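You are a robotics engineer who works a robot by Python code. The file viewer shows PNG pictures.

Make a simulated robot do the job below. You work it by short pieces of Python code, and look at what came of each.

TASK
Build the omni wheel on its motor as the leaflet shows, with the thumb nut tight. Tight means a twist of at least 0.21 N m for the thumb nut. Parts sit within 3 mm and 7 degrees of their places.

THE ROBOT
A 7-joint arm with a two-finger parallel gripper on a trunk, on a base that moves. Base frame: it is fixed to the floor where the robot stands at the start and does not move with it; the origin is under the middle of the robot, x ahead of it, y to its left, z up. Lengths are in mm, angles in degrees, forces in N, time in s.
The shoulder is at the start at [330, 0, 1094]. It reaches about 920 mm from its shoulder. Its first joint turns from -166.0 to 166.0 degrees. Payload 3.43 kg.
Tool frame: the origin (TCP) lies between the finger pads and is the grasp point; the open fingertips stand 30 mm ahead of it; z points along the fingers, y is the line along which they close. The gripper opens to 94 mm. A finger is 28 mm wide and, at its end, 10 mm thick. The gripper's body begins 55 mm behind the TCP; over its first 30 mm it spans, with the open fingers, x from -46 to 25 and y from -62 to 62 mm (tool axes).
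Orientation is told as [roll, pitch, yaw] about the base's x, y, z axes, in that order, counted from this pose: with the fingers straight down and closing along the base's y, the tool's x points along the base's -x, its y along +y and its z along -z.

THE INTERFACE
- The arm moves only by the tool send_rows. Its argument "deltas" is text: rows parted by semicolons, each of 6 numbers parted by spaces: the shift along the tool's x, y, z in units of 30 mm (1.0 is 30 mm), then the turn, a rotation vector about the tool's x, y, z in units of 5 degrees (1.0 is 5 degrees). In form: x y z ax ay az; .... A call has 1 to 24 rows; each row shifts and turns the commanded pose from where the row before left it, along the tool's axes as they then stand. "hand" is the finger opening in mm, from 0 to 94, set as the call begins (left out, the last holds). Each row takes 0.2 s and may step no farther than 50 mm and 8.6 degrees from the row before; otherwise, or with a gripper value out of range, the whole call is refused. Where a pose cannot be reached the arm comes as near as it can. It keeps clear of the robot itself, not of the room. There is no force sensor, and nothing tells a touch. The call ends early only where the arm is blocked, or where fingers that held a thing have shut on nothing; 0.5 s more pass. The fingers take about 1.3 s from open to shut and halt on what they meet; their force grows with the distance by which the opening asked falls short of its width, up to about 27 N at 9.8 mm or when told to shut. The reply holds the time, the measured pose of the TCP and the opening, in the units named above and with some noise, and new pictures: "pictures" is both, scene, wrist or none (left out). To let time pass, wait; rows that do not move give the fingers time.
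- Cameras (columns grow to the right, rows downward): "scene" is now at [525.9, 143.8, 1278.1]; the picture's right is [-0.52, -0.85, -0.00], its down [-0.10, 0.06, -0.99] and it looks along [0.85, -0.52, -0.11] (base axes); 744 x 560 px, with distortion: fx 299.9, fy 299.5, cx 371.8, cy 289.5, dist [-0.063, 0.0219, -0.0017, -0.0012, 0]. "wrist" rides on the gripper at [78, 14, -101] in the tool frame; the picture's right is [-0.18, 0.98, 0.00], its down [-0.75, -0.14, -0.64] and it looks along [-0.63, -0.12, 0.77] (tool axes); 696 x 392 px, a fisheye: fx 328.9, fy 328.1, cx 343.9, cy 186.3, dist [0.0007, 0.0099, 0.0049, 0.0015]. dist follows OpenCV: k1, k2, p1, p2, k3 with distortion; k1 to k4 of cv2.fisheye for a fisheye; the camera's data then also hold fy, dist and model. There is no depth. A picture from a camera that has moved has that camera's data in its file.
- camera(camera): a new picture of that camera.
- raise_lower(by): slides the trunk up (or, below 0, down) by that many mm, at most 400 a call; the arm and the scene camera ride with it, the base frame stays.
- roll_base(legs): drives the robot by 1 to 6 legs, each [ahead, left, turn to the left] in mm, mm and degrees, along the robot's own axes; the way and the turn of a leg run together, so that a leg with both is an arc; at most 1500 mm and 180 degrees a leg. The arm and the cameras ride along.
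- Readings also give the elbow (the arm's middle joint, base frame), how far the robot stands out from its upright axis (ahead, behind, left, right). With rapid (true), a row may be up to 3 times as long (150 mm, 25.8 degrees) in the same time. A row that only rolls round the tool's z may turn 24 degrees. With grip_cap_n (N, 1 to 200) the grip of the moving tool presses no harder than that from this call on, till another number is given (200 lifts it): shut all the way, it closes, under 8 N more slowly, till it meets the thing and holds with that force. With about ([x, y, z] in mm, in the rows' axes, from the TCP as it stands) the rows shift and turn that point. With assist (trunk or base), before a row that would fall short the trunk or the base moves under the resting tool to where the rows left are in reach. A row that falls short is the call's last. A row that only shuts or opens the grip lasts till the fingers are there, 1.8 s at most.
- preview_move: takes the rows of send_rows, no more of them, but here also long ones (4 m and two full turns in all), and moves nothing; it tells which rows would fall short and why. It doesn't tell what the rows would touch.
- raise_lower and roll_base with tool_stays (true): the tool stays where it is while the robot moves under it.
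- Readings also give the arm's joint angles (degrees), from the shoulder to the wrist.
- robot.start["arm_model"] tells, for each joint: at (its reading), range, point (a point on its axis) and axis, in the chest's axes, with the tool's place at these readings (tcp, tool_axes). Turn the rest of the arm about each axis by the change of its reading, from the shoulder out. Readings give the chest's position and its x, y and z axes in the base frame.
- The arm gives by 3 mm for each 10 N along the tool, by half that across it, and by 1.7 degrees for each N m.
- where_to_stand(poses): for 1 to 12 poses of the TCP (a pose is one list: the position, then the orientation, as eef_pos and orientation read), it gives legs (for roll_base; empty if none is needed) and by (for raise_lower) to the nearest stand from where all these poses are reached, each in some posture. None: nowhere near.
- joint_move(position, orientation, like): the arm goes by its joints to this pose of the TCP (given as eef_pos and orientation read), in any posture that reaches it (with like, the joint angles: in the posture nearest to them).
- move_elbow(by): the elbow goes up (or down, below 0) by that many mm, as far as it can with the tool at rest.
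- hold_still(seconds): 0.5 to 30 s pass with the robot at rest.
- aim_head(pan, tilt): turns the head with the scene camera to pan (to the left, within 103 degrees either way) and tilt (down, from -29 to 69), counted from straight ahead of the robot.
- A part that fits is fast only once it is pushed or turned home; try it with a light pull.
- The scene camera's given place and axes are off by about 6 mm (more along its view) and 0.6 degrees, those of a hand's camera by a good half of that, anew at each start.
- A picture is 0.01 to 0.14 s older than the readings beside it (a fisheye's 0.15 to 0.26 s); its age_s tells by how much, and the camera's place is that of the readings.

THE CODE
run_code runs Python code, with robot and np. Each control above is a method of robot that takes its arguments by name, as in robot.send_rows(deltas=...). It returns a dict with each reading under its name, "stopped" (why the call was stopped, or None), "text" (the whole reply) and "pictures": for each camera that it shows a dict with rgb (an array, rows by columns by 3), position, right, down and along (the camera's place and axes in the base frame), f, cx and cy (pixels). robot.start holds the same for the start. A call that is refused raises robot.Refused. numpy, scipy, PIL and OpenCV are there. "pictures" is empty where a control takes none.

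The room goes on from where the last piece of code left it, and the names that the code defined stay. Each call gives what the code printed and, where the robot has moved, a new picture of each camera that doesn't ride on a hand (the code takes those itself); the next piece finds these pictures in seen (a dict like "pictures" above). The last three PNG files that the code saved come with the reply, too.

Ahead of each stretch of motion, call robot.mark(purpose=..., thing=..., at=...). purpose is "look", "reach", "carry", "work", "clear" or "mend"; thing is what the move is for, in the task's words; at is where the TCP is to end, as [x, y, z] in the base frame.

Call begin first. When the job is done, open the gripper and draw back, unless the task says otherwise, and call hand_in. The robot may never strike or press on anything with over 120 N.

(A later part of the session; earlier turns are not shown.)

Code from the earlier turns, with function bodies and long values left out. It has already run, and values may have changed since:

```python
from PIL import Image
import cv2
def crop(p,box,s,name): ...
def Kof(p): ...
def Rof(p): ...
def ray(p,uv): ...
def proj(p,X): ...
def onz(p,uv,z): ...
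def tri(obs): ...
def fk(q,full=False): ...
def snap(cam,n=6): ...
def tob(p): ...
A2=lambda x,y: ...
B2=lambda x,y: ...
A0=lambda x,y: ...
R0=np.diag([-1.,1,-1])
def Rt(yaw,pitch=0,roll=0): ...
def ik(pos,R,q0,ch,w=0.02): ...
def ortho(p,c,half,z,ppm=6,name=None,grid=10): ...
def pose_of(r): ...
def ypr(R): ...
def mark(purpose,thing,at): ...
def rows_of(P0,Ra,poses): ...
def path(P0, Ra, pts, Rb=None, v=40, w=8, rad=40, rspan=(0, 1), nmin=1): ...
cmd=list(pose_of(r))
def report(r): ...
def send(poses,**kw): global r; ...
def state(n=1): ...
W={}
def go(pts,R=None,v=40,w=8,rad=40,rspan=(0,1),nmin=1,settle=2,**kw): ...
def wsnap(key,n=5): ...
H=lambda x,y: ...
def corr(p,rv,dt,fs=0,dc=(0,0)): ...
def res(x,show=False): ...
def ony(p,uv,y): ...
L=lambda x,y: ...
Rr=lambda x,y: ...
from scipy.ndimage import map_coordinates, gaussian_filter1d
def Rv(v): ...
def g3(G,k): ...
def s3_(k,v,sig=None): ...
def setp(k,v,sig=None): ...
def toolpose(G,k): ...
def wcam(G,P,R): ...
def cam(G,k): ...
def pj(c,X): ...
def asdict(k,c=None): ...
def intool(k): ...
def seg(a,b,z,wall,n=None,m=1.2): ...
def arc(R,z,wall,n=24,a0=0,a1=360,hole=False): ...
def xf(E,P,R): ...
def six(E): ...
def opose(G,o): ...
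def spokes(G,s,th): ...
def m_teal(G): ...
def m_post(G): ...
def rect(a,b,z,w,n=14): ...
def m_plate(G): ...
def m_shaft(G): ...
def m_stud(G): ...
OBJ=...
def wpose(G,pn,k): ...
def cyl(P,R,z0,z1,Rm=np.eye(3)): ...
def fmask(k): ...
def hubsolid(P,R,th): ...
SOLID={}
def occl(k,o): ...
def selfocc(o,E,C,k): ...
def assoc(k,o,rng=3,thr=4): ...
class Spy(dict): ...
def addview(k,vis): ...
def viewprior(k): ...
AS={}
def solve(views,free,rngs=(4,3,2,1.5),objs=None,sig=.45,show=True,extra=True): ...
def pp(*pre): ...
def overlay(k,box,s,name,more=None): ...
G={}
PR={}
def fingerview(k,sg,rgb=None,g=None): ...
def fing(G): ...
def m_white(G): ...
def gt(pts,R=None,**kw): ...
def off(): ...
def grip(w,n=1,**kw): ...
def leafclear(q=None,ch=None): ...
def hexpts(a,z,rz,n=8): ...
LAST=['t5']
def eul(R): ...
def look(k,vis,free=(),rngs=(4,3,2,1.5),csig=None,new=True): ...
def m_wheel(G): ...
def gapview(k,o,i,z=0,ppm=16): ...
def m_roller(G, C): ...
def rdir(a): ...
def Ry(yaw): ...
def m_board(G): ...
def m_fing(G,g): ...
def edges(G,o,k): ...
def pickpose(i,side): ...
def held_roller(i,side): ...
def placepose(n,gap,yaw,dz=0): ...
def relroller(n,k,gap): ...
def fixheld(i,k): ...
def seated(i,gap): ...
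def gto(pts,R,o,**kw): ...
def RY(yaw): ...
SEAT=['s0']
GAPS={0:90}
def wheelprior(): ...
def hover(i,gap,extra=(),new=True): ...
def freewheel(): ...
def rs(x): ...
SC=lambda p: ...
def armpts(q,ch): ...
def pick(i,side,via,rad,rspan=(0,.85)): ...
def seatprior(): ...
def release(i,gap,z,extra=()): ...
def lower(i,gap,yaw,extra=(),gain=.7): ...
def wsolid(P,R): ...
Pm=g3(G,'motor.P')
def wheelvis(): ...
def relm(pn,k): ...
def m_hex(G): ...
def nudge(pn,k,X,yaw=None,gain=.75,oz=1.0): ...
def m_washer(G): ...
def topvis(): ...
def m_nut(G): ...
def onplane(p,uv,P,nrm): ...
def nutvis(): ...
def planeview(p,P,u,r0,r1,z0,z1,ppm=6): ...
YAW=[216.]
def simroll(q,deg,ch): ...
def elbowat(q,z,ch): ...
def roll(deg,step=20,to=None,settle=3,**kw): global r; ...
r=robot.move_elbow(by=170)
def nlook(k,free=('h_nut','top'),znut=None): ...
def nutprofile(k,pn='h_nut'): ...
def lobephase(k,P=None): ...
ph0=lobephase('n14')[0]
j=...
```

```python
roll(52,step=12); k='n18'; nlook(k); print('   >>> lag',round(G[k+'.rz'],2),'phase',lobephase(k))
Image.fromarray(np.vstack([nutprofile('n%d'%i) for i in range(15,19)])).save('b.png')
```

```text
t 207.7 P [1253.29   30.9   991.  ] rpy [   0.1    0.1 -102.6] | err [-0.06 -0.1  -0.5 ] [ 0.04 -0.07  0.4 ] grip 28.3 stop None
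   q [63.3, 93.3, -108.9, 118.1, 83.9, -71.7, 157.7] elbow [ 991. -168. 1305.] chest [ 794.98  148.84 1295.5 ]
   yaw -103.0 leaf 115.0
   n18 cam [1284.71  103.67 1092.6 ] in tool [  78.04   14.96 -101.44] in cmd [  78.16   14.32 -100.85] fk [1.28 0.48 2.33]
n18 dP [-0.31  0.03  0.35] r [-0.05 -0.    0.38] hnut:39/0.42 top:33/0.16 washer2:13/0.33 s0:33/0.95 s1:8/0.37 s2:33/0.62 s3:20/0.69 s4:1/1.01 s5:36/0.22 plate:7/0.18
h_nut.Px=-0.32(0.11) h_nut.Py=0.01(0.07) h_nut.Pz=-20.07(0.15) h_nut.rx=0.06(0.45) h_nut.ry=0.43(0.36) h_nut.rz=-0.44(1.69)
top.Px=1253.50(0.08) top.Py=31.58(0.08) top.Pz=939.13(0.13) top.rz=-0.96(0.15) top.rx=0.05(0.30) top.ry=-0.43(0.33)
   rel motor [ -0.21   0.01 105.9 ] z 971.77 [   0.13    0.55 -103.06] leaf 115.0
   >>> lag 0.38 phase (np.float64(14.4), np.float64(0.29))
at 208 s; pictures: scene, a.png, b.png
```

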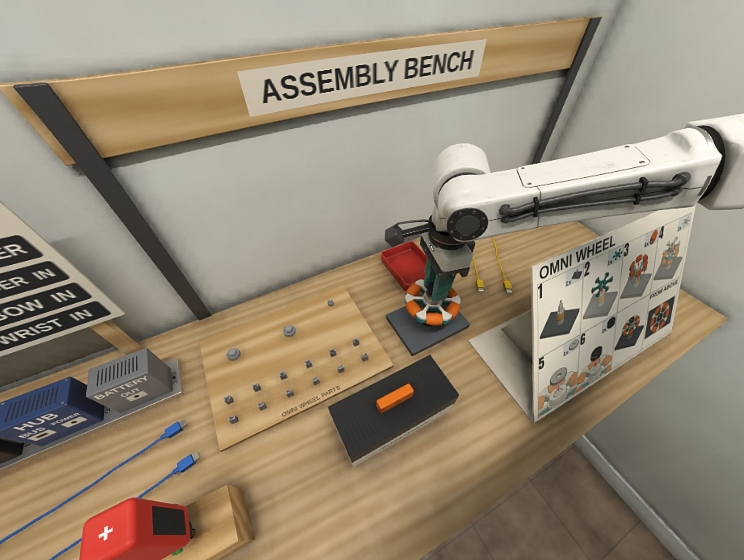

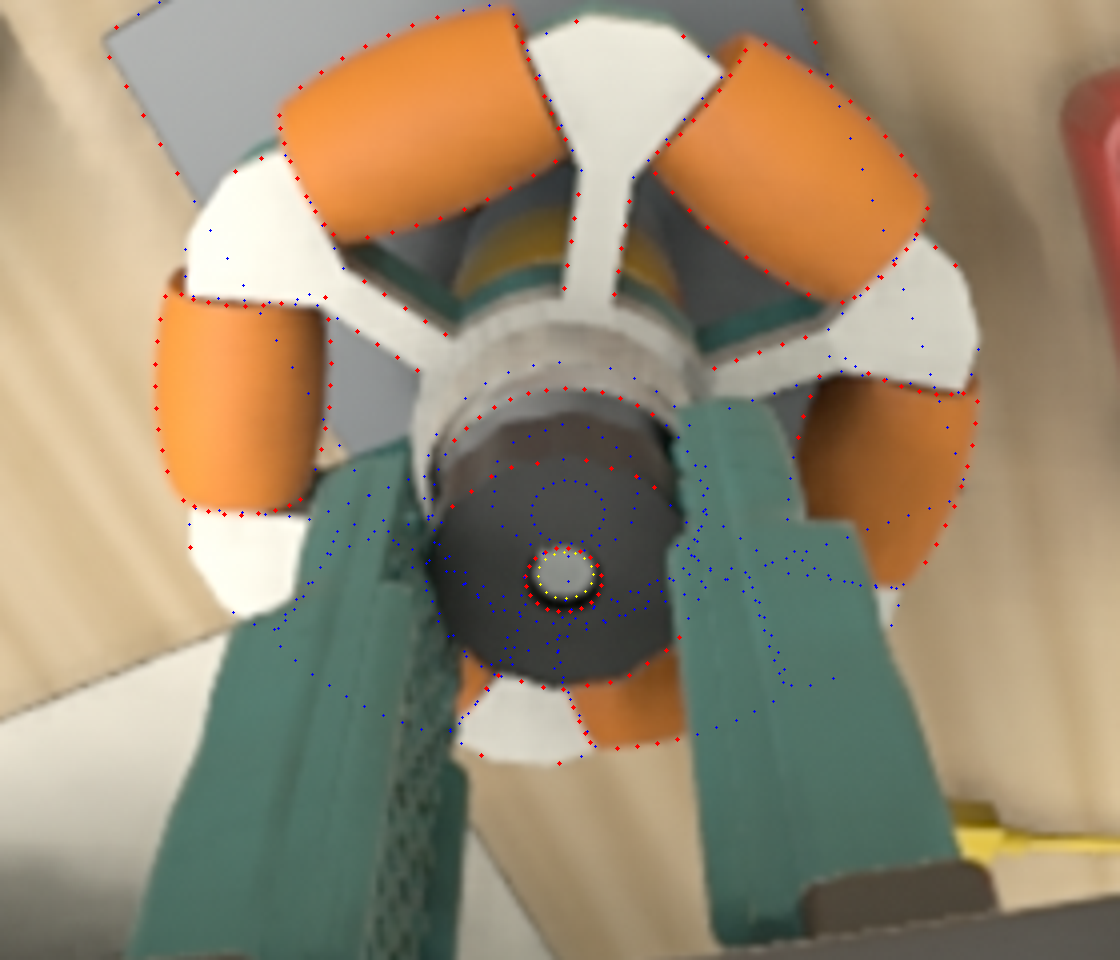

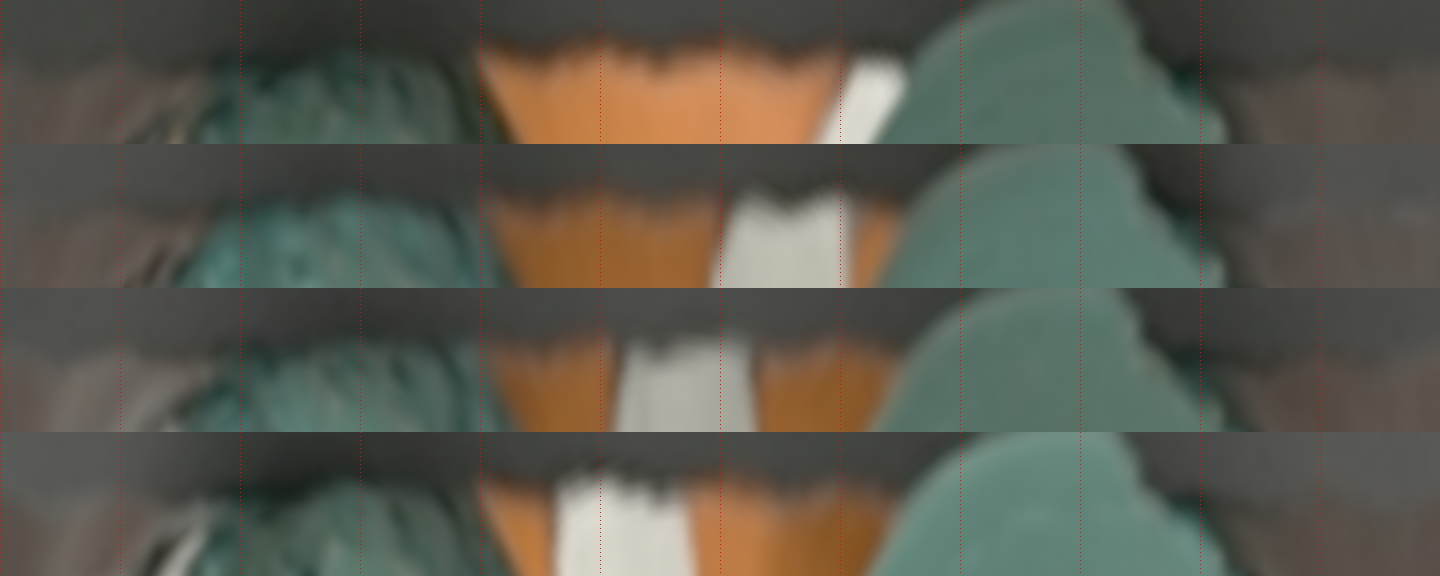

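```python
grip(39); nlook('n19'); print('   >>> after opening lag',round(G['n19.rz'],2), W['n18']['r2'],W['n19']['r2'])
roll(-300,step=23.5,to=(1253.35,31.1,991.0),settle=1)
grip(0)
nlook('n20',znut=971.8); print('   >>> lag',round(G['n20.rz'],2),'phase',lobephase('n20'))
if not 27<r['gripper_width']<31.5: raise RuntimeError
for j in range(21,25):
    roll(70,step=14,to=(cmd[0]-[0,0,.6] if j==21 else None)); k='n%d'%j; nlook(k); ph=lobephase(k); print('   >>> lag',round(G[k+'.rz'],2),'phase',ph)
    if G[k+'.rz']>.7 or abs((ph[0]-14.3+15)%30-15)>3.5 or abs(G['top.rz']+1)>1: break
Image.fromarray(np.vstack([nutprofile('n%d'%i) for i in range(20,j+1)])).save('b.png')
```

```text
t 208.5 P [1253.55   31.49  990.8 ] rpy [   0.1    0.1 -102.6] | err [ 0.2   0.49 -0.7 ] [ 0.04 -0.07  0.4 ] grip 39.1 stop None
   q [63.3, 93.2, -108.9, 118.0, 83.9, -71.7, 157.7] elbow [ 991. -168. 1305.] chest [ 795.02  148.75 1295.4 ]
   n19 cam [1284.89  103.54 1092.2 ] in tool [  77.33   15.05 -101.24] in cmd [  78.07   14.53 -100.45] fk [ 1.27 -0.3   1.88]
n19 dP [-0.03 -0.18  0.24] r [-0.06  0.02  0.39] hnut:52/0.51 top:39/0.24 washer2:21/0.31 s0:33/0.93 s1:11/0.33 s2:29/0.49 s3:13/0.69 s4:5/0.26 s5:36/0.31 plate:8/0.28
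h_nut.Px=-0.45(0.11) h_nut.Py=-0.21(0.06) h_nut.Pz=-20.00(0.14) h_nut.rx=0.20(0.43) h_nut.ry=0.04(0.36) h_nut.rz=-1.30(1.41)
top.Px=1253.54(0.08) top.Py=31.52(0.08) top.Pz=939.13(0.13) top.rz=-0.96(0.14) top.rx=-0.02(0.25) top.ry=-0.37(0.32)
   rel motor [ -0.13  -0.02 105.86] z 971.74 [   0.26    0.15 -103.91] leaf 114.0
   >>> after opening lag 0.39 [0.05 0.04 0.41] [0.05 0.05 0.42]
t 212.1 P [1253.67   31.9   990.7 ] rpy [  -0.3    0.1 -162.5] | err [ 0.32  0.8  -0.3 ] [-0.19 -0.04  0.5 ] grip 39.1 stop None
   q [60.8, 99.7, -114.3, 118.0, 87.7, -63.8, -142.0] elbow [1002. -154. 1341.] chest [ 795.02  148.75 1295.3 ]
   yaw 197.0 leaf 124.0
t 212.9 P [1255.91   31.73  991.8 ] rpy [  -0.3    0.1 -162.9] | err [2.56 0.63 0.8 ] [-0.19 -0.04  0.1 ] grip 28.0 stop None
   q [60.8, 99.8, -114.2, 118.0, 87.7, -63.9, -141.6] elbow [1005. -156. 1339.] chest [ 795.02  148.75 1295.3 ]
   n20 cam [1333.32   39.93 1093.3 ] in tool [  76.58   14.39 -101.44] in cmd [  79.31   14.73 -102.14] fk [-0.82 -0.28  1.39]
n20 dP [0.25 0.51 1.17] r [ 0.09  0.1  -0.01] hnut:39/0.51 top:36/0.38 washer2:14/0.19 s0:32/0.38 s1:21/0.40 s2:1/1.05 s3:36/0.37 s4:8/0.33 s5:34/0.35 plate:21/0.34 board:32/0.16
h_nut.Px=-0.15(0.24) h_nut.Py=0.14(0.08) h_nut.Pz=-19.48(0.37) h_nut.rx=0.02(0.46) h_nut.ry=0.53(0.40) h_nut.rz=-0.68(1.73)
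top.Px=1253.61(0.09) top.Py=31.46(0.09) top.Pz=939.13(0.13) top.rz=-0.94(0.15) top.rx=-0.18(0.33) top.ry=-0.12(0.28)
   rel motor [  0.42   0.24 106.81] z 972.68 [  -0.22    0.6  -163.69] leaf 125.0
   >>> lag -0.01 phase (np.float64(14.9), np.float64(0.28))
t 215.2 P [1254.34   30.21  992.4 ] rpy [ -0.2   0.  126.8] | err [ 0.99 -0.89  2.  ] [-0.03  0.06 -0.2 ] grip 28.2 stop None
   q [61.3, 99.1, -113.7, 118.2, 86.8, -64.6, -71.1] elbow [1002. -158. 1340.] chest [ 794.84  148.88 1295.  ]
   yaw 127.0 leaf 122.0
   n21 cam [1289.13  -40.54 1093.3 ] in tool [  77.49   14.17 -100.95] in cmd [  78.64   14.23 -103.02] fk [0.53 0.25 0.29]
n21 dP [ 0.22 -0.22  1.78] r [ 0.03 -0.16 -0.26] hnut:39/0.35 top:40/0.25 washer2:14/0.18 s0:5/0.14 s1:36/0.30 s2:5/0.69 s3:35/0.59 s4:28/0.66 s5:27/0.66 plate:9/0.27 board:49/0.36 post1:28/0.18
h_nut.Px=0.51(0.11) h_nut.Py=0.07(0.08) h_nut.Pz=-20.37(0.15) h_nut.rx=0.01(0.46) h_nut.ry=0.20(0.36) h_nut.rz=-3.87(1.91)
top.Px=1253.52(0.08) top.Py=31.27(0.08) top.Pz=939.10(0.13) top.rz=-1.14(0.15) top.rx=0.08(0.24) top.ry=0.04(0.31)
   rel motor [ -0.07  -0.06 105.94] z 971.81 [ -0.31   0.19 122.87] leaf 122.0
   >>> lag -0.26 phase (np.float64(14.3), np.float64(0.28))
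t 217.3 P [1253.97   30.7   992.4 ] rpy [-0.1 -0.1 57.1] | err [ 0.62 -0.4   2.  ] [-0.1   0.08  0.1 ] grip 28.2 stop None
   q [61.8, 97.9, -112.5, 118.3, 86.2, -66.5, -1.4] elbow [ 998. -159. 1334.] chest [ 793.81  149.13 1293.  ]
   yaw 57.0 leaf 119.0
   n22 cam [1198.    -26.36 1092.4 ] in tool [  78.13   15.83 -100.16] in cmd [  78.01   15.12 -102.25] fk [-0.87 -0.06 -0.72]
n22 dP [-0.11 -0.2   1.21] r [-0.13 -0.07  0.12] hnut:39/0.46 top:44/0.18 washer2:11/0.51 s0:3/1.82 s1:36/0.32 s2:32/0.38 s3:19/0.82 s4:34/0.32 s5:8/0.21 plate:21/0.19 board:40/0.21
h_nut.Px=0.57(0.11) h_nut.Py=-0.03(0.08) h_nut.Pz=-20.39(0.15) h_nut.rx=0.10(0.45) h_nut.ry=0.40(0.37) h_nut.rz=-1.55(1.80)
top.Px=1253.45(0.08) top.Py=31.23(0.07) top.Pz=939.03(0.13) top.rz=-1.28(0.14) top.rx=-0.11(0.25) top.ry=0.03(0.28)
   rel motor [  0.27   0.01 105.35] z 971.22 [-0.05  0.29 55.56] leaf 119.0
   >>> lag 0.12 phase (np.float64(15.1), np.float64(0.2))
t 219.4 P [1254.36   31.24  992.  ] rpy [  0.    0.3 -12.1] | err [1.01 0.14 1.6 ] [-0.17  0.36  0.9 ] grip 28.1 stop None
   q [62.3, 96.0, -110.9, 118.0, 85.7, -68.9, 67.5] elbow [ 999. -163. 1318.] chest [ 793.74  148.41 1292.5 ]
   yaw -13.0 leaf 117.0
   n23 cam [1181.67   61.23 1093.7 ] in tool [  77.89   14.08 -101.29] in cmd [  76.5    13.54 -103.35] fk [-1.33 -0.6  -1.09]
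n23 dP [0.28 0.17 1.35] r [-0.12  0.37  0.92] hnut:38/0.28 top:41/0.21 washer2:12/1.43 s0:33/0.52 s1:13/0.36 s2:28/0.68 s3:11/0.78 s4:35/0.69 plate:25/0.09 board:30/0.34 post1:27/0.17
h_nut.Px=0.12(0.11) h_nut.Py=-0.05(0.07) h_nut.Pz=-20.38(0.15) h_nut.rx=0.18(0.45) h_nut.ry=0.35(0.35) h_nut.rz=4.41(1.61)
top.Px=1253.50(0.08) top.Py=31.50(0.09) top.Pz=939.13(0.13) top.rz=-1.80(0.16) top.rx=-0.19(0.31) top.ry=0.21(0.27)
   rel motor [  0.27  -0.15 105.49] z 971.37 [ 0.2   0.61 -7.67] leaf 117.0
   >>> lag 0.92 phase (np.float64(18.1), np.float64(0.36))
at 219 s; pictures: scene, a.png, b.png
```

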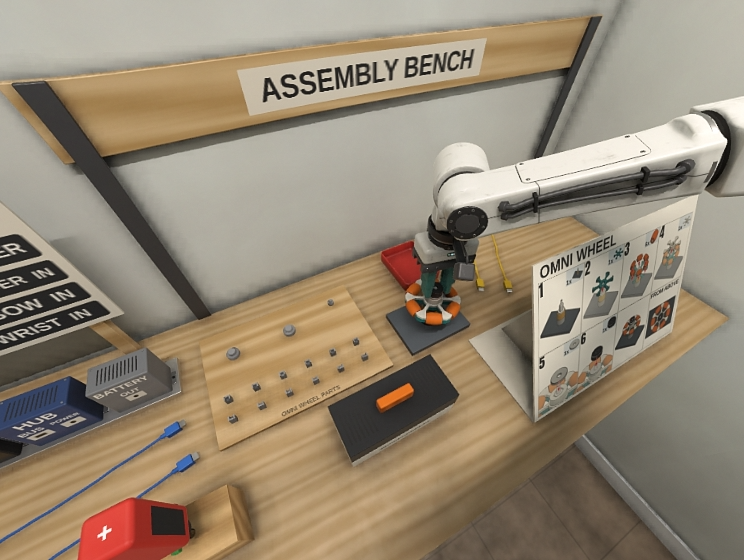

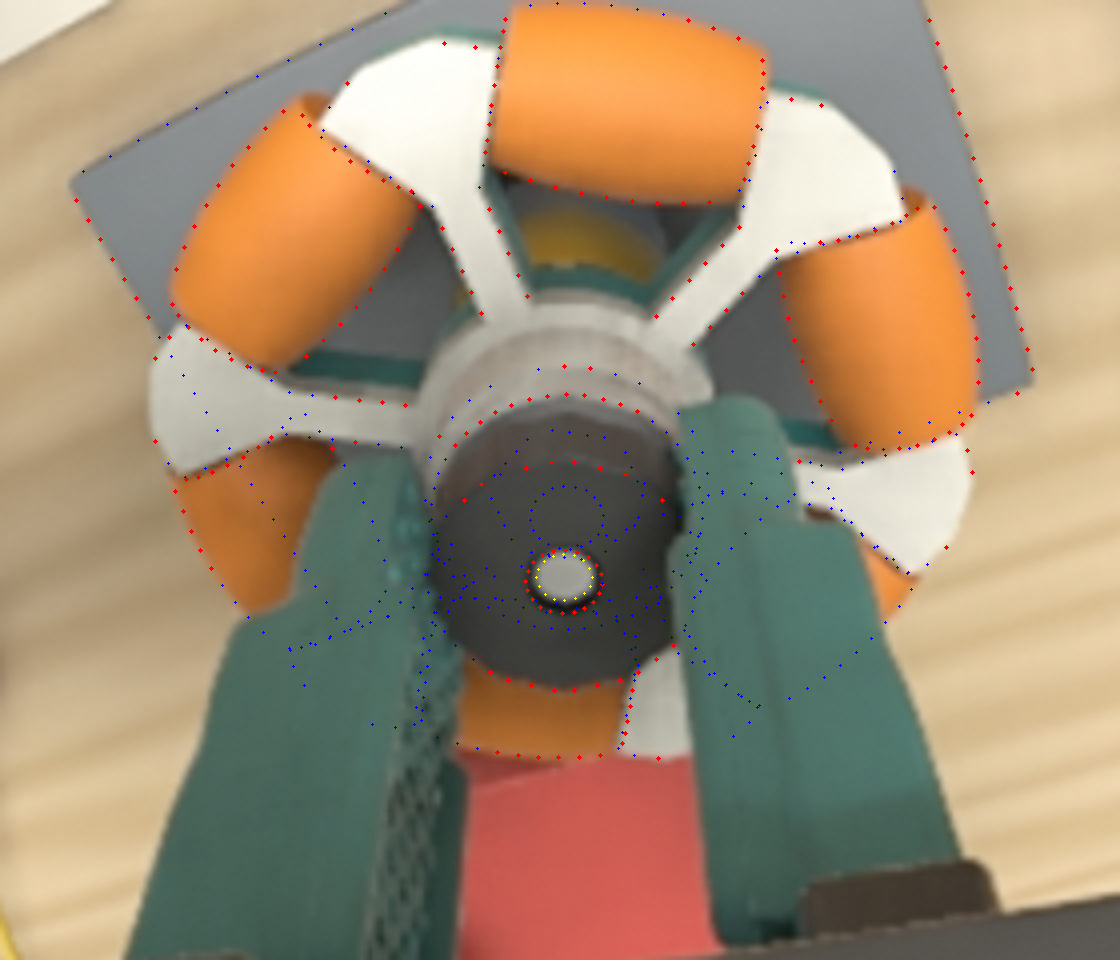

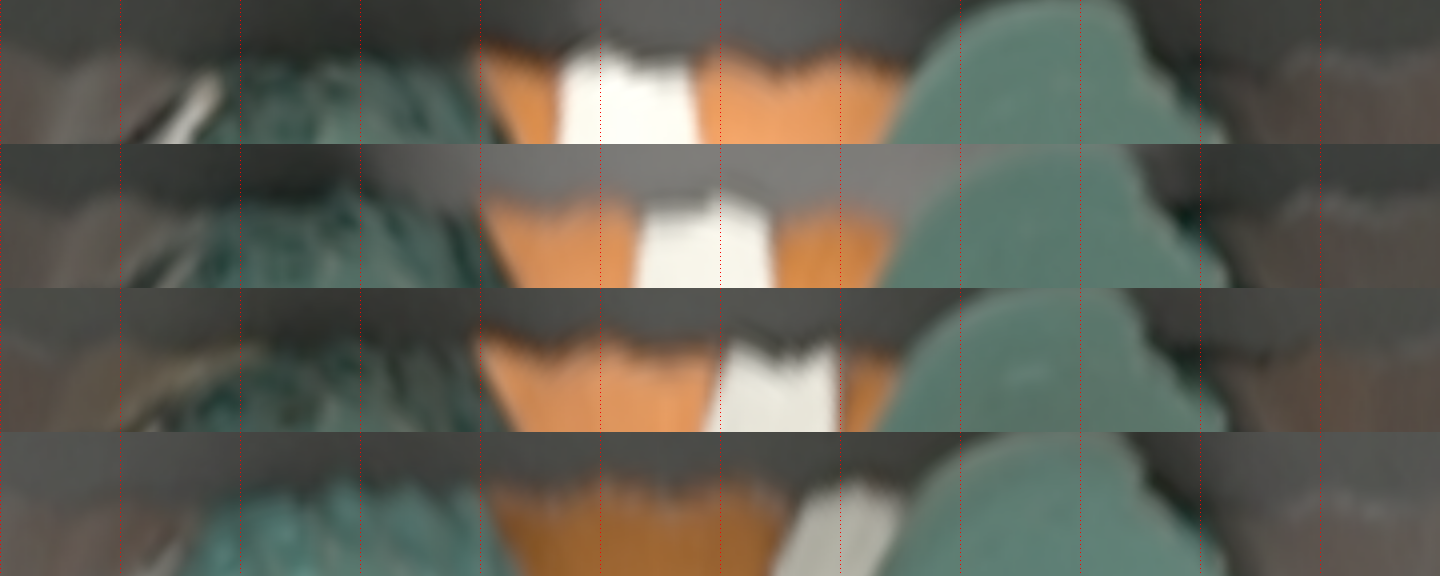

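```python
roll(12,step=4); k='n24'; nlook(k); print('   >>> lag',round(G[k+'.rz'],2),W[k]['r2'],'phase',lobephase(k))
Image.fromarray(np.vstack([nutprofile('n%d'%i) for i in range(22,25)])).save('b.png')
```

```text
t 221.1 P [1254.27   31.2   991.9 ] rpy [ -0.   -0.1 -24.2] | err [0.92 0.1  1.5 ] [-0.18 -0.07  0.8 ] grip 28.1 stop None
   q [62.5, 95.6, -110.9, 118.2, 84.9, -69.0, 79.8] elbow [ 995. -164. 1316.] chest [ 794.84  148.88 1294.  ]
   yaw -25.0 leaf 116.0
   n24 cam [1188.42   75.8  1092.  ] in tool [  78.17   13.69 -100.24] in cmd [  77.69   13.39 -101.6 ] fk [-0.27 -0.19 -0.9 ]
n24 dP [0.19 0.23 1.09] r [-0.26  0.01  0.91] hnut:37/0.40 top:39/0.31 washer2:11/0.51 s0:32/0.53 s1:10/0.99 s2:18/1.17 s3:11/0.42 s4:26/0.92 s5:12/0.36 plate:19/0.32 board:24/0.25 post1:23/0.22
h_nut.Px=0.04(0.11) h_nut.Py=-0.13(0.08) h_nut.Pz=-20.40(0.15) h_nut.rx=0.20(0.45) h_nut.ry=0.46(0.35) h_nut.rz=3.65(1.58)
top.Px=1253.43(0.09) top.Py=31.46(0.09) top.Pz=939.09(0.13) top.rz=-2.46(0.16) top.rx=-0.04(0.33) top.ry=-0.08(0.36)
   rel motor [  0.18  -0.2  105.22] z 971.09 [  0.16   0.33 -20.44] leaf 116.0
   >>> lag 0.91 [-0.3   0.06  0.85] phase (np.float64(18.9), np.float64(0.22))
at 221 s; pictures: scene, a.png, b.png
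```

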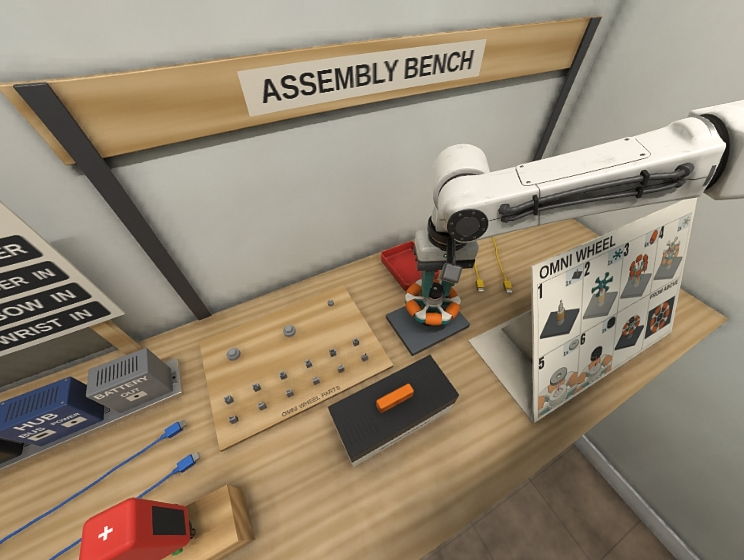

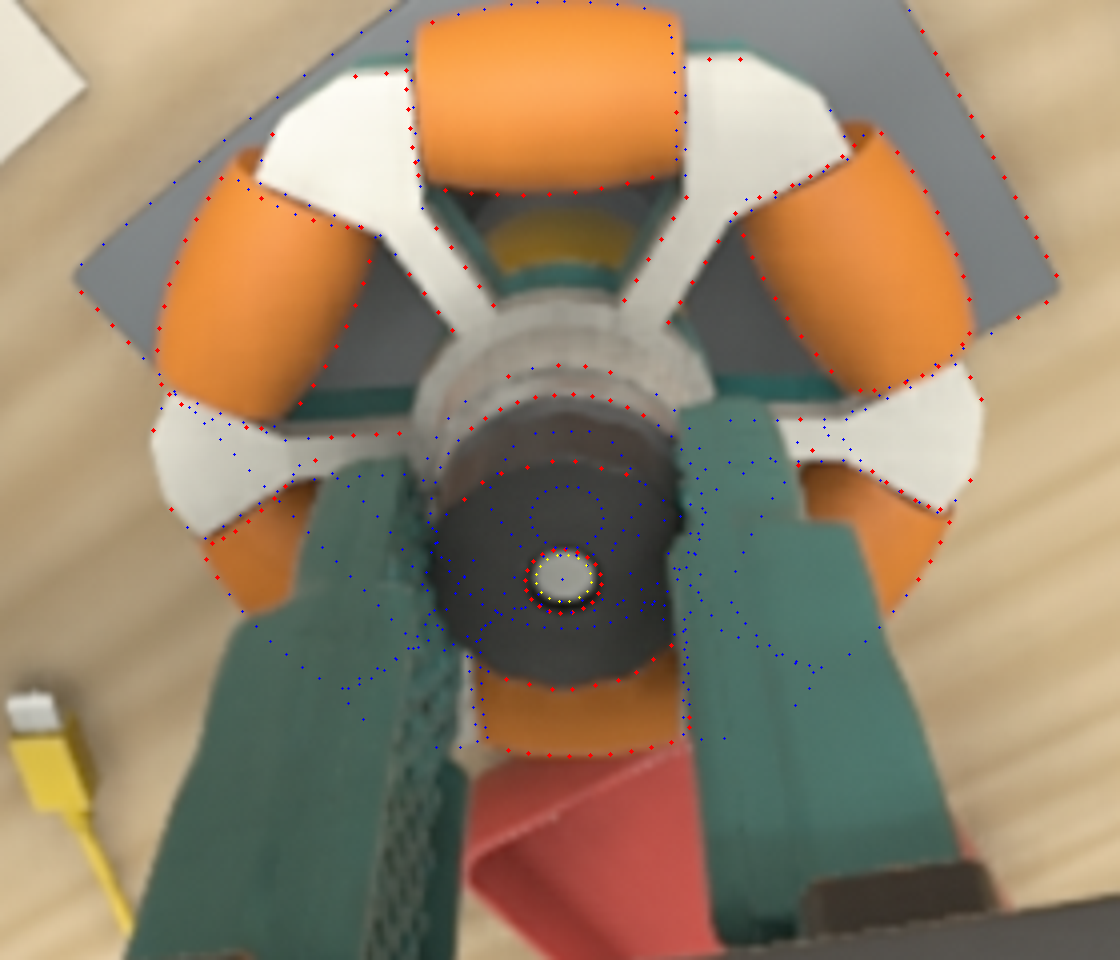

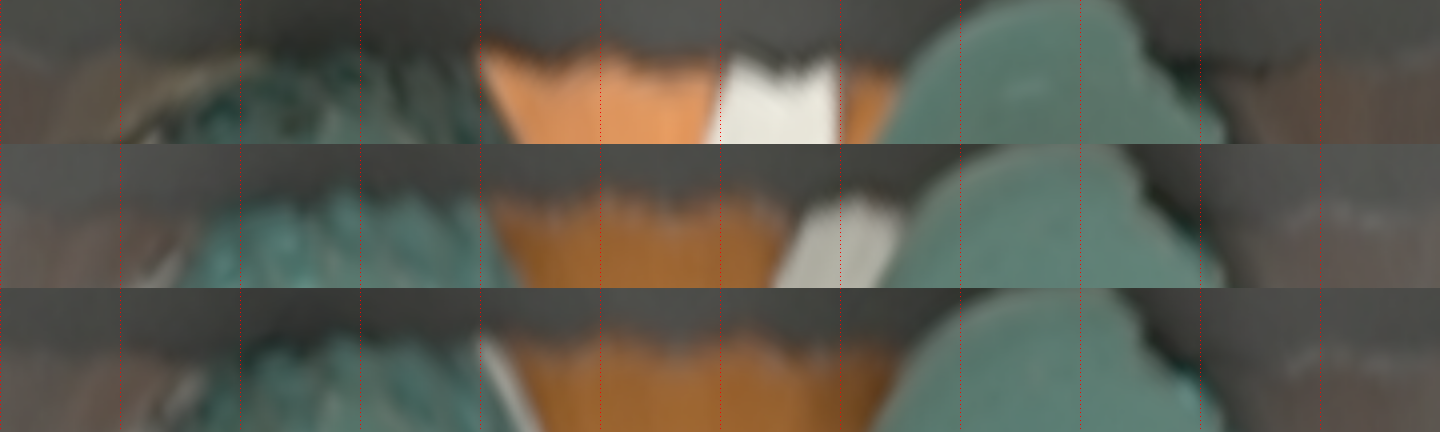

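```python
def allrollers(k,vis):
    for j,g_ in GAPS.items():
        s3_('s%d.P'%j,np.array([Pm[0],Pm[1],930.8])+44.1*rdir(g_-2),2); PR['s%d.Pz'%j]=(930.8,.2); setp('s%d.rz'%j,g_+88,2)
    look(k,vis,SEAT+['top'],new=False,csig=4)
    for j,g_ in GAPS.items():
        d=Rv([0,0,-g_-G['motor.rz']])@(g3(G,'s%d.P'%j)-Pm); print(j,g_,len(AS[k,'s%d'%j][0]),d)
allrollers('n24',nutvis()+['board','post1'])
overlay('n24',(200,0,480,240),4,'a.png')
```

```text
n24 dP [-0.    0.19  1.27] r [-0.26  0.02  0.86] hnut:38/0.42 top:38/0.28 washer2:11/0.40 s0:35/0.27 s1:9/0.26 s2:28/0.31 s3:14/0.24 s4:34/0.47 s5:12/0.31 plate:19/0.20 board:24/0.27 post1:23/0.20
s0.Px=1254.82(0.15) s0.Py=75.41(0.10) s0.Pz=930.81(0.19) s0.rz=177.03(0.46)
s1.Px=1250.43(0.17) s1.Py=-11.75(0.34) s1.Pz=930.79(0.20) s1.rz=-2.06(1.07)
s2.Px=1216.14(0.12) s2.Py=55.44(0.12) s2.Pz=930.83(0.19) s2.rz=238.01(0.54)
s3.Px=1290.41(0.23) s3.Py=7.43(0.17) s3.Pz=930.80(0.20) s3.rz=57.27(1.06)
s4.Px=1214.17(0.13) s4.Py=11.56(0.16) s4.Pz=930.79(0.19) s4.rz=296.91(0.52)
s5.Px=1292.24(0.24) s5.Py=52.62(0.17) s5.Pz=930.80(0.20) s5.rz=118.71(1.17)
top.Px=1253.36(0.10) top.Py=31.41(0.10) top.Pz=939.08(0.14) top.rz=-2.44(0.16) top.rx=-0.02(0.33) top.ry=-0.05(0.34)
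0 90 35 [44.03 -1.8  64.94]
1 -90 9 [43.09 -3.29 64.92]
2 150 28 [44.26 -2.59 64.96]
3 -30 14 [44.02 -2.56 64.93]
4 210 34 [43.83 -2.81 64.91]
5 30 12 [44.28 -1.38 64.92]
at 221 s; pictures: a.png
```

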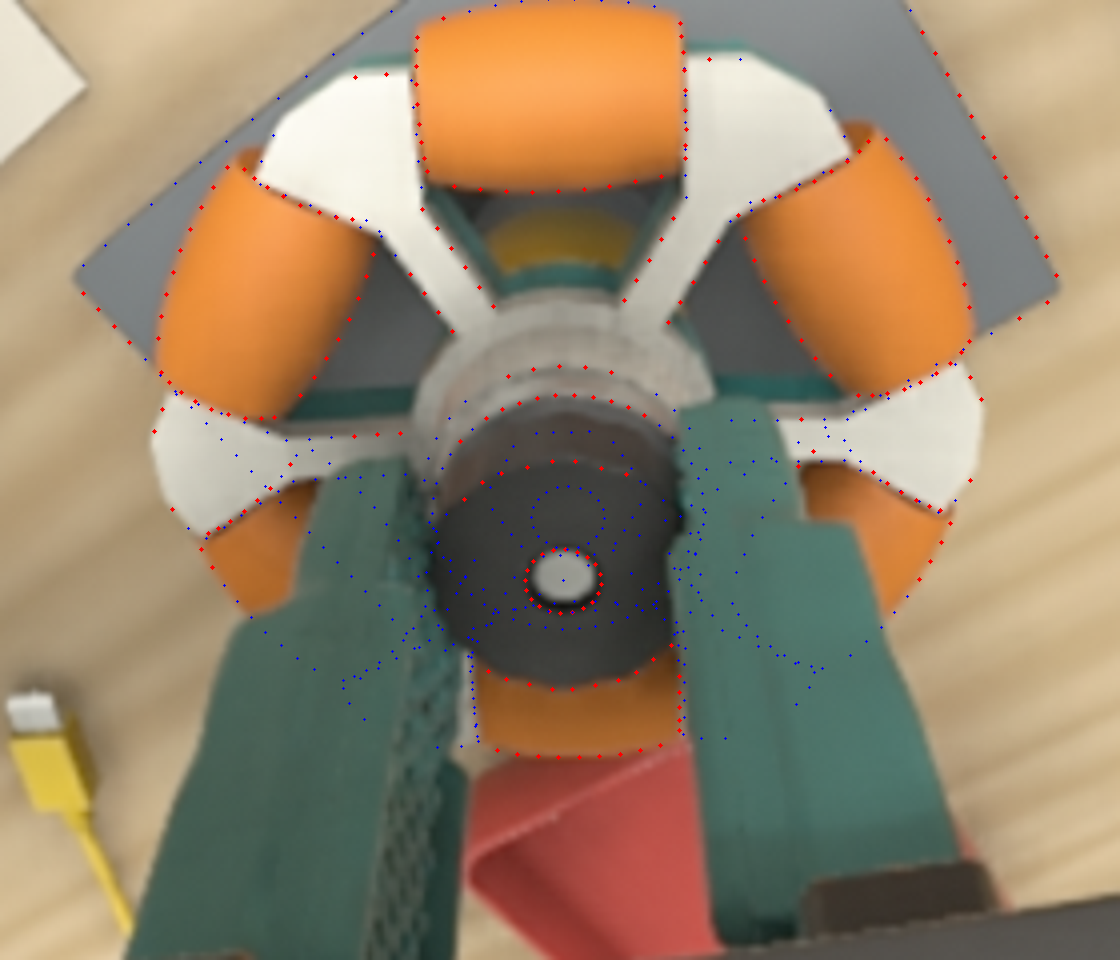

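```python
grip(42,n=2)
wsnap('n25'); allrollers('n25',nutvis()+['board','post1'])
print('spring',g3(G,'n24.r')-g3(G,'n25.r'),W['n24']['r2']-W['n25']['r2'],lobephase('n25'))
overlay('n25',(200,0,480,240),4,'a.png')
```

```text
t 222.1 P [1254.54   31.11  991.5 ] rpy [  0.   -0.1 -24.6] | err [1.19 0.01 1.1 ] [-0.18 -0.07  0.4 ] grip 42.6 stop None
   q [62.5, 95.5, -110.9, 118.2, 84.8, -69.0, 80.3] elbow [ 993. -164. 1316.] chest [ 794.89  148.79 1294.  ]
   n25 cam [1189.62   76.1  1092.3 ] in tool [  77.58   13.88 -100.94] in cmd [  76.73   14.17 -101.89] fk [-0.44  0.11 -0.95]
n25 dP [0.21 0.07 0.93] r [-0.2  -0.01  0.29] hnut:54/0.50 top:49/0.29 washer2:15/0.59 s0:33/0.21 s1:7/0.19 s2:24/0.32 s3:20/0.46 s4:35/0.50 s5:3/0.04 plate:18/0.29 board:24/0.24 post1:21/0.23
s0.Px=1255.04(0.15) s0.Py=75.48(0.10) s0.Pz=930.77(0.19) s0.rz=177.15(0.43)
s1.Px=1250.44(0.22) s1.Py=-12.05(0.21) s1.Pz=930.78(0.20) s1.rz=-3.03(0.97)
s2.Px=1216.16(0.13) s2.Py=55.58(0.12) s2.Pz=930.85(0.19) s2.rz=238.62(0.59)
s3.Px=1290.52(0.23) s3.Py=7.63(0.18) s3.Pz=930.83(0.20) s3.rz=57.35(1.06)
s4.Px=1214.18(0.13) s4.Py=11.55(0.15) s4.Pz=930.77(0.19) s4.rz=296.94(0.47)
s5.Px=1292.61(0.64) s5.Py=51.90(0.25) s5.Pz=930.80(0.20) s5.rz=118.07(1.95)
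top.Px=1253.33(0.10) top.Py=31.45(0.10) top.Pz=939.04(0.13) top.rz=-2.52(0.15) top.rx=0.20(0.26) top.ry=0.17(0.22)
0 90 33 [44.1  -2.02 64.89]
1 -90 7 [43.39 -3.28 64.91]
2 150 24 [44.31 -2.73 64.98]
3 -30 20 [44.02 -2.34 64.95]
4 210 35 [43.83 -2.8  64.9 ]
5 30 3 [44.23 -2.19 64.93]
spring [-0.05  0.03  0.58] [-0.13  0.02  0.6 ] (np.float64(18.2), np.float64(0.2))
at 222 s; pictures: scene, a.png
```

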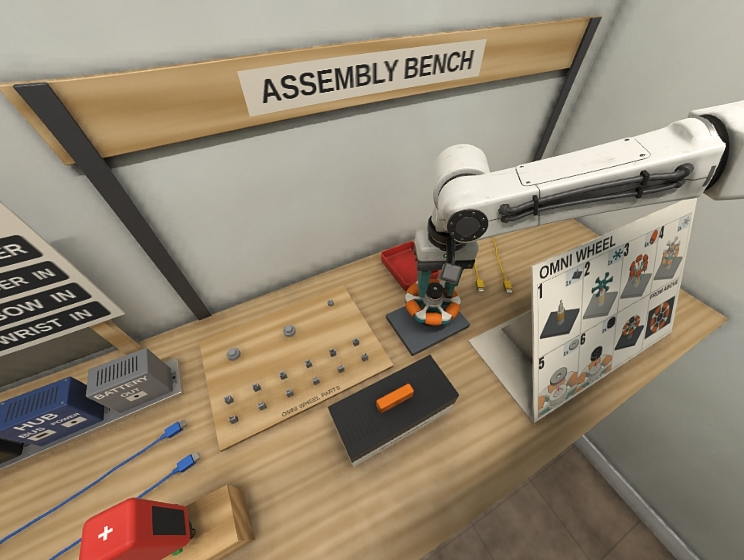

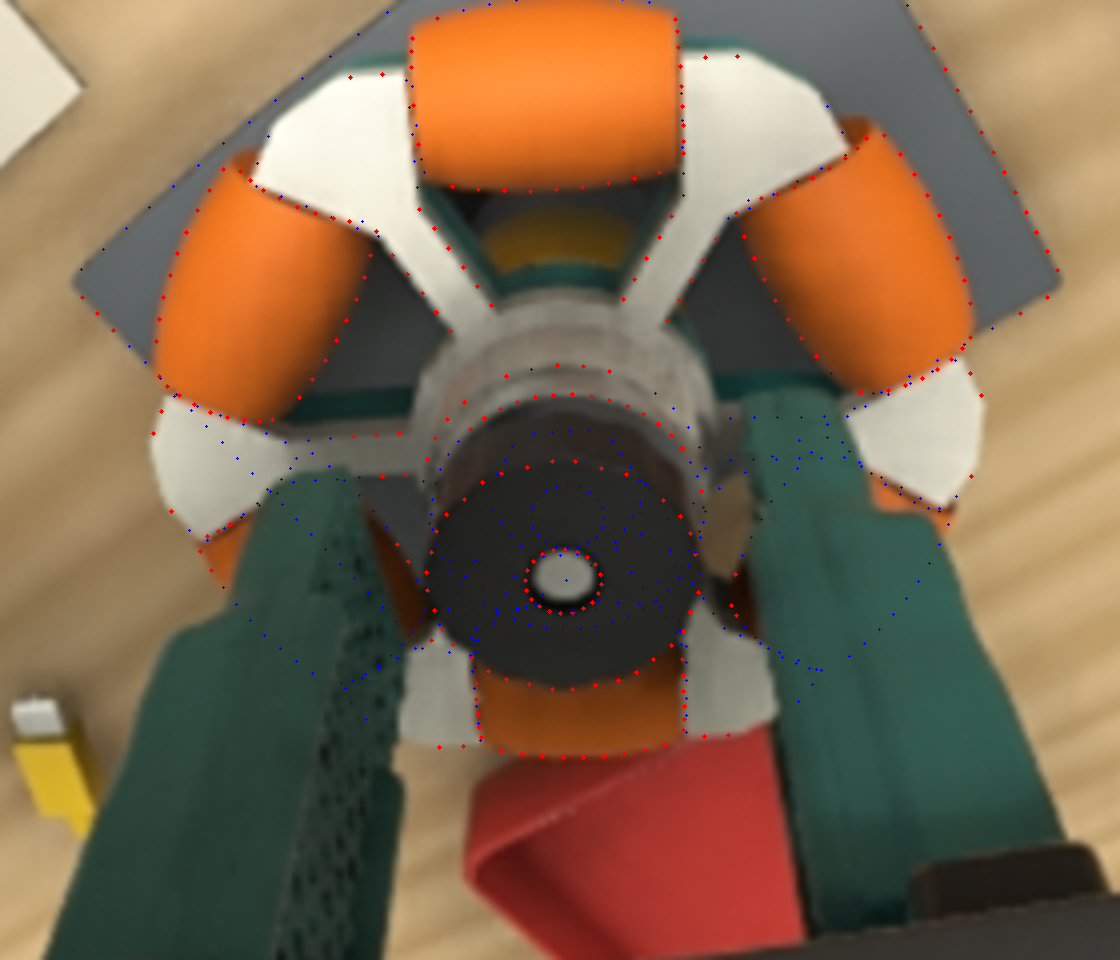

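```python
mark('mend','white upper hub',(Pm[0],Pm[1],971.5))
YAW[0]=7.5
go((1253.2,31.2,970.6),Rv([.2,-.1,0])@Rt(7.5),v=8,w=8,settle=1)
grip(0,n=2)
s3_('nut2.P',[Pm[0],Pm[1],971.2],.2); setp('nut2.rz',-21,5); OBJ['nut2']=(m_nut,'nut2'); SOLID['nut2']=(lambda k:[cyl(g3(G,'nut2.P'),15,-11,0)],['stud'])
def endvis(): return ['nut2','top','washer2']+SEAT+['plate','board','post1']
def allrollers(k,vis,y0=-2):
    G['top.rz']=y0
    for j,g_ in GAPS.items():
        s3_('s%d.P'%j,np.array([Pm[0],Pm[1],930.8])+44.1*rdir(g_+y0),2); PR['s%d.Pz'%j]=(930.8,.2); setp('s%d.rz'%j,g_+90+y0,2)
    addview(k,vis); LAST[0]=k; W[k]['csig']=2
    solve([k],lambda a:a.startswith(k+'.') or a.split('.')[0] in SEAT+['top','nut2'],rngs=(5,4,3,2,1.5)); pp('top','nut2')
    for j,g_ in GAPS.items():
        d=Rv([0,0,-g_-G['motor.rz']])@(g3(G,'s%d.P'%j)-Pm); print(j,g_,len(AS[k,'s%d'%j][0]),d)
    overlay(k,(200,0,480,240),4,'a.png')
wsnap('e1'); allrollers('e1',endvis())
```

```text
t 223.6 P [1253.81   29.93  970.  ] rpy [ 0.1 -0.1  7.8] | err [ 0.61 -1.27 -0.6 ] [-0.09  0.03  0.3 ] grip 42.6 stop None
   q [61.6, 94.5, -113.5, 117.0, 83.2, -67.0, 47.9] elbow [1000. -162. 1308.] chest [ 794.89  148.79 1293.8 ]
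t 225.4 P [1253.72   30.11  969.8 ] rpy [0.1 0.  7.8] | err [ 0.52 -1.09 -0.8 ] [-0.09  0.13  0.3 ] grip 31.7 stop None
   q [61.6, 94.5, -113.5, 117.0, 83.2, -67.1, 47.9] elbow [1000. -162. 1308.] chest [ 794.98  148.84 1293.7 ]
   e1 cam [1175.66   35.27 1072.3 ] in tool [  76.64   15.88 -102.47] in cmd [  76.13   14.48 -101.82] fk [0.88 0.94 0.81]
e1 dP [0.54 0.07 0.48] r [-0.13  0.19  0.26] nut2:41/0.33 top:33/0.23 washer2:13/0.59 s0:19/0.25 s1:20/0.27 s2:36/0.32 s3:3/0.02 s4:36/0.43 s5:6/0.12 plate:21/0.11 board:36/0.39 post1:28/0.12
top.Px=1253.17(0.10) top.Py=31.46(0.10) top.Pz=939.05(0.13) top.rz=-2.39(0.18) top.rx=0.11(0.34) top.ry=0.05(0.20)
nut2.Px=1253.47(0.13) nut2.Py=31.32(0.09) nut2.Pz=971.20(0.15) nut2.rz=-21.26(1.41)
0 90 19 [44.05 -0.8  64.89]
1 -90 20 [43.35 -3.37 64.92]
2 150 36 [44.25 -2.37 64.78]
3 -30 3 [43.26 -2.62 64.92]
4 210 36 [43.89 -2.62 64.85]
5 30 6 [43.83 -2.07 64.92]
at 225 s; pictures: scene, a.png
```

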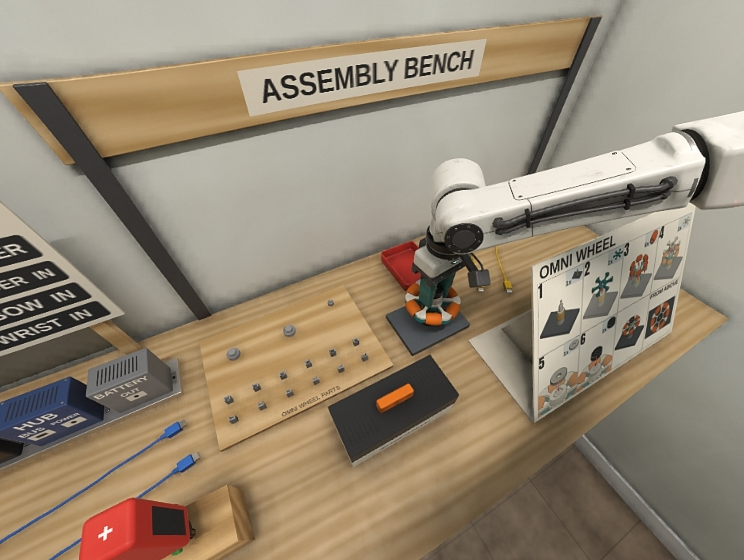

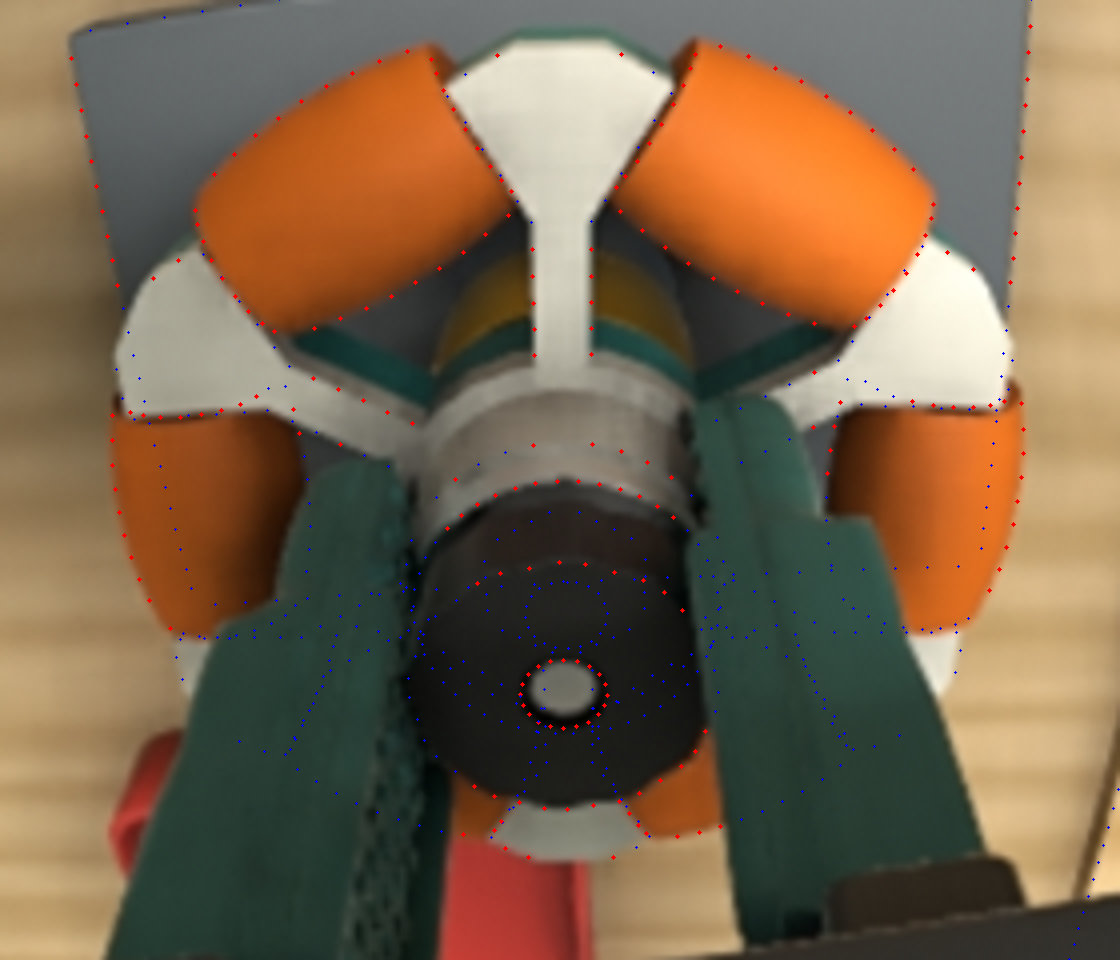

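```python
roll(-3.5,step=2)
wsnap('e2'); allrollers('e2',endvis(),y0=-1); print(G['e2.rz'])
```

```text
t 226.7 P [1254.03   30.16  969.9 ] rpy [ 0.   0.  10.7] | err [ 0.83 -1.04 -0.7 ] [-0.18  0.14 -0.3 ] grip 31.7 stop None
   q [61.4, 94.5, -114.0, 116.9, 83.0, -66.6, 45.2] elbow [1004. -163. 1310.] chest [ 794.74  149.51 1296.6 ]
   yaw 11.0 leaf 101.0
   e2 cam [1174.89   31.8  1072.3 ] in tool [  77.45   16.31 -102.4 ] in cmd [  76.51   15.85 -101.83] fk [0.23 2.09 0.8 ]
e2 dP [0.97 0.26 0.61] r [-0.2   0.04 -0.43] nut2:41/0.34 top:37/0.33 washer2:13/0.73 s0:19/0.23 s1:21/0.37 s2:36/0.27 s3:3/0.01 s4:36/0.32 s5:6/0.05 plate:22/0.30 board:40/0.46 post1:28/0.30
top.Px=1253.27(0.10) top.Py=31.46(0.09) top.Pz=939.09(0.13) top.rz=-1.18(0.15) top.rx=0.21(0.29) top.ry=-0.11(0.20)
nut2.Px=1253.65(0.13) nut2.Py=31.45(0.09) nut2.Pz=971.25(0.15) nut2.rz=-20.15(1.36)
0 90 19 [44.16 -0.13 64.89]
1 -90 21 [43.42 -2.08 64.92]
2 150 36 [44.24 -1.49 64.81]
3 -30 3 [44.05 -1.44 64.92]
4 210 36 [43.78 -1.62 64.89]
5 30 6 [44.18 -1.15 64.93]
-0.42573542019726285
at 227 s; pictures: scene, a.png
```

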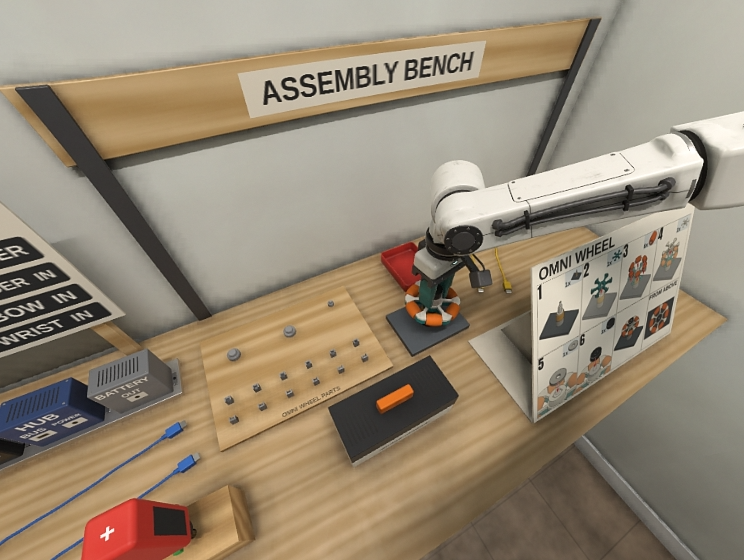

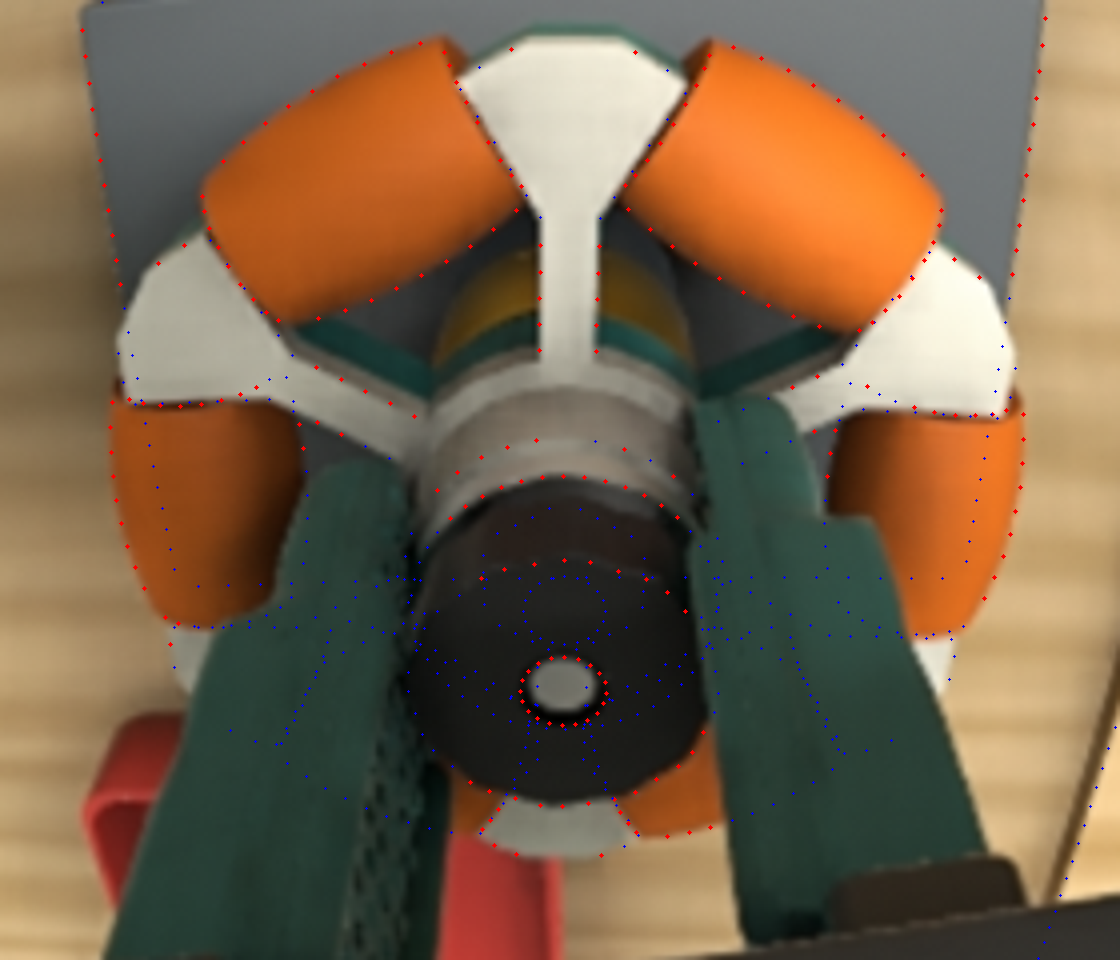

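```python
roll(-2.5,step=2)
wsnap('e3'); allrollers('e3',endvis(),y0=0.3); print(G['e3.rz'])
```

```text
t 228.2 P [1254.12   30.21  969.9 ] rpy [ 0.1  0.  13.3] | err [ 0.92 -0.99 -0.7 ] [-0.07  0.14 -0.2 ] grip 32.1 stop None
   q [61.4, 94.6, -114.0, 116.8, 83.1, -66.5, 42.5] elbow [1004. -163. 1310.] chest [ 794.55  149.64 1296.6 ]
   yaw 13.5 leaf 102.0
   e3 cam [1176.26   27.32 1072.  ] in tool [  76.43   15.28 -102.07] in cmd [  75.47   14.49 -101.55] fk [0.6  1.53 1.27]
e3 dP [1.16 0.28 0.52] r [-0.16  0.13 -0.29] nut2:42/0.54 top:36/0.32 washer2:14/0.62 s0:18/0.29 s1:20/0.48 s2:36/0.23 s3:2/0.15 s4:36/0.37 s5:7/0.11 plate:20/0.17 board:42/0.33 post1:28/0.18
top.Px=1253.25(0.10) top.Py=31.43(0.09) top.Pz=939.07(0.13) top.rz=0.43(0.16) top.rx=0.17(0.30) top.ry=-0.04(0.23)
nut2.Px=1253.61(0.13) nut2.Py=31.41(0.09) nut2.Pz=971.23(0.15) nut2.rz=-17.93(1.38)
0 90 18 [44.12  1.09 64.89]
1 -90 20 [43.36 -1.04 64.92]
2 150 36 [44.24 -0.27 64.82]
3 -30 2 [43.62 -0.32 64.92]
4 210 36 [43.82 -0.48 64.9 ]
5 30 7 [44.07  0.04 64.93]
-0.2903083550328436
at 228 s; pictures: scene, a.png
```

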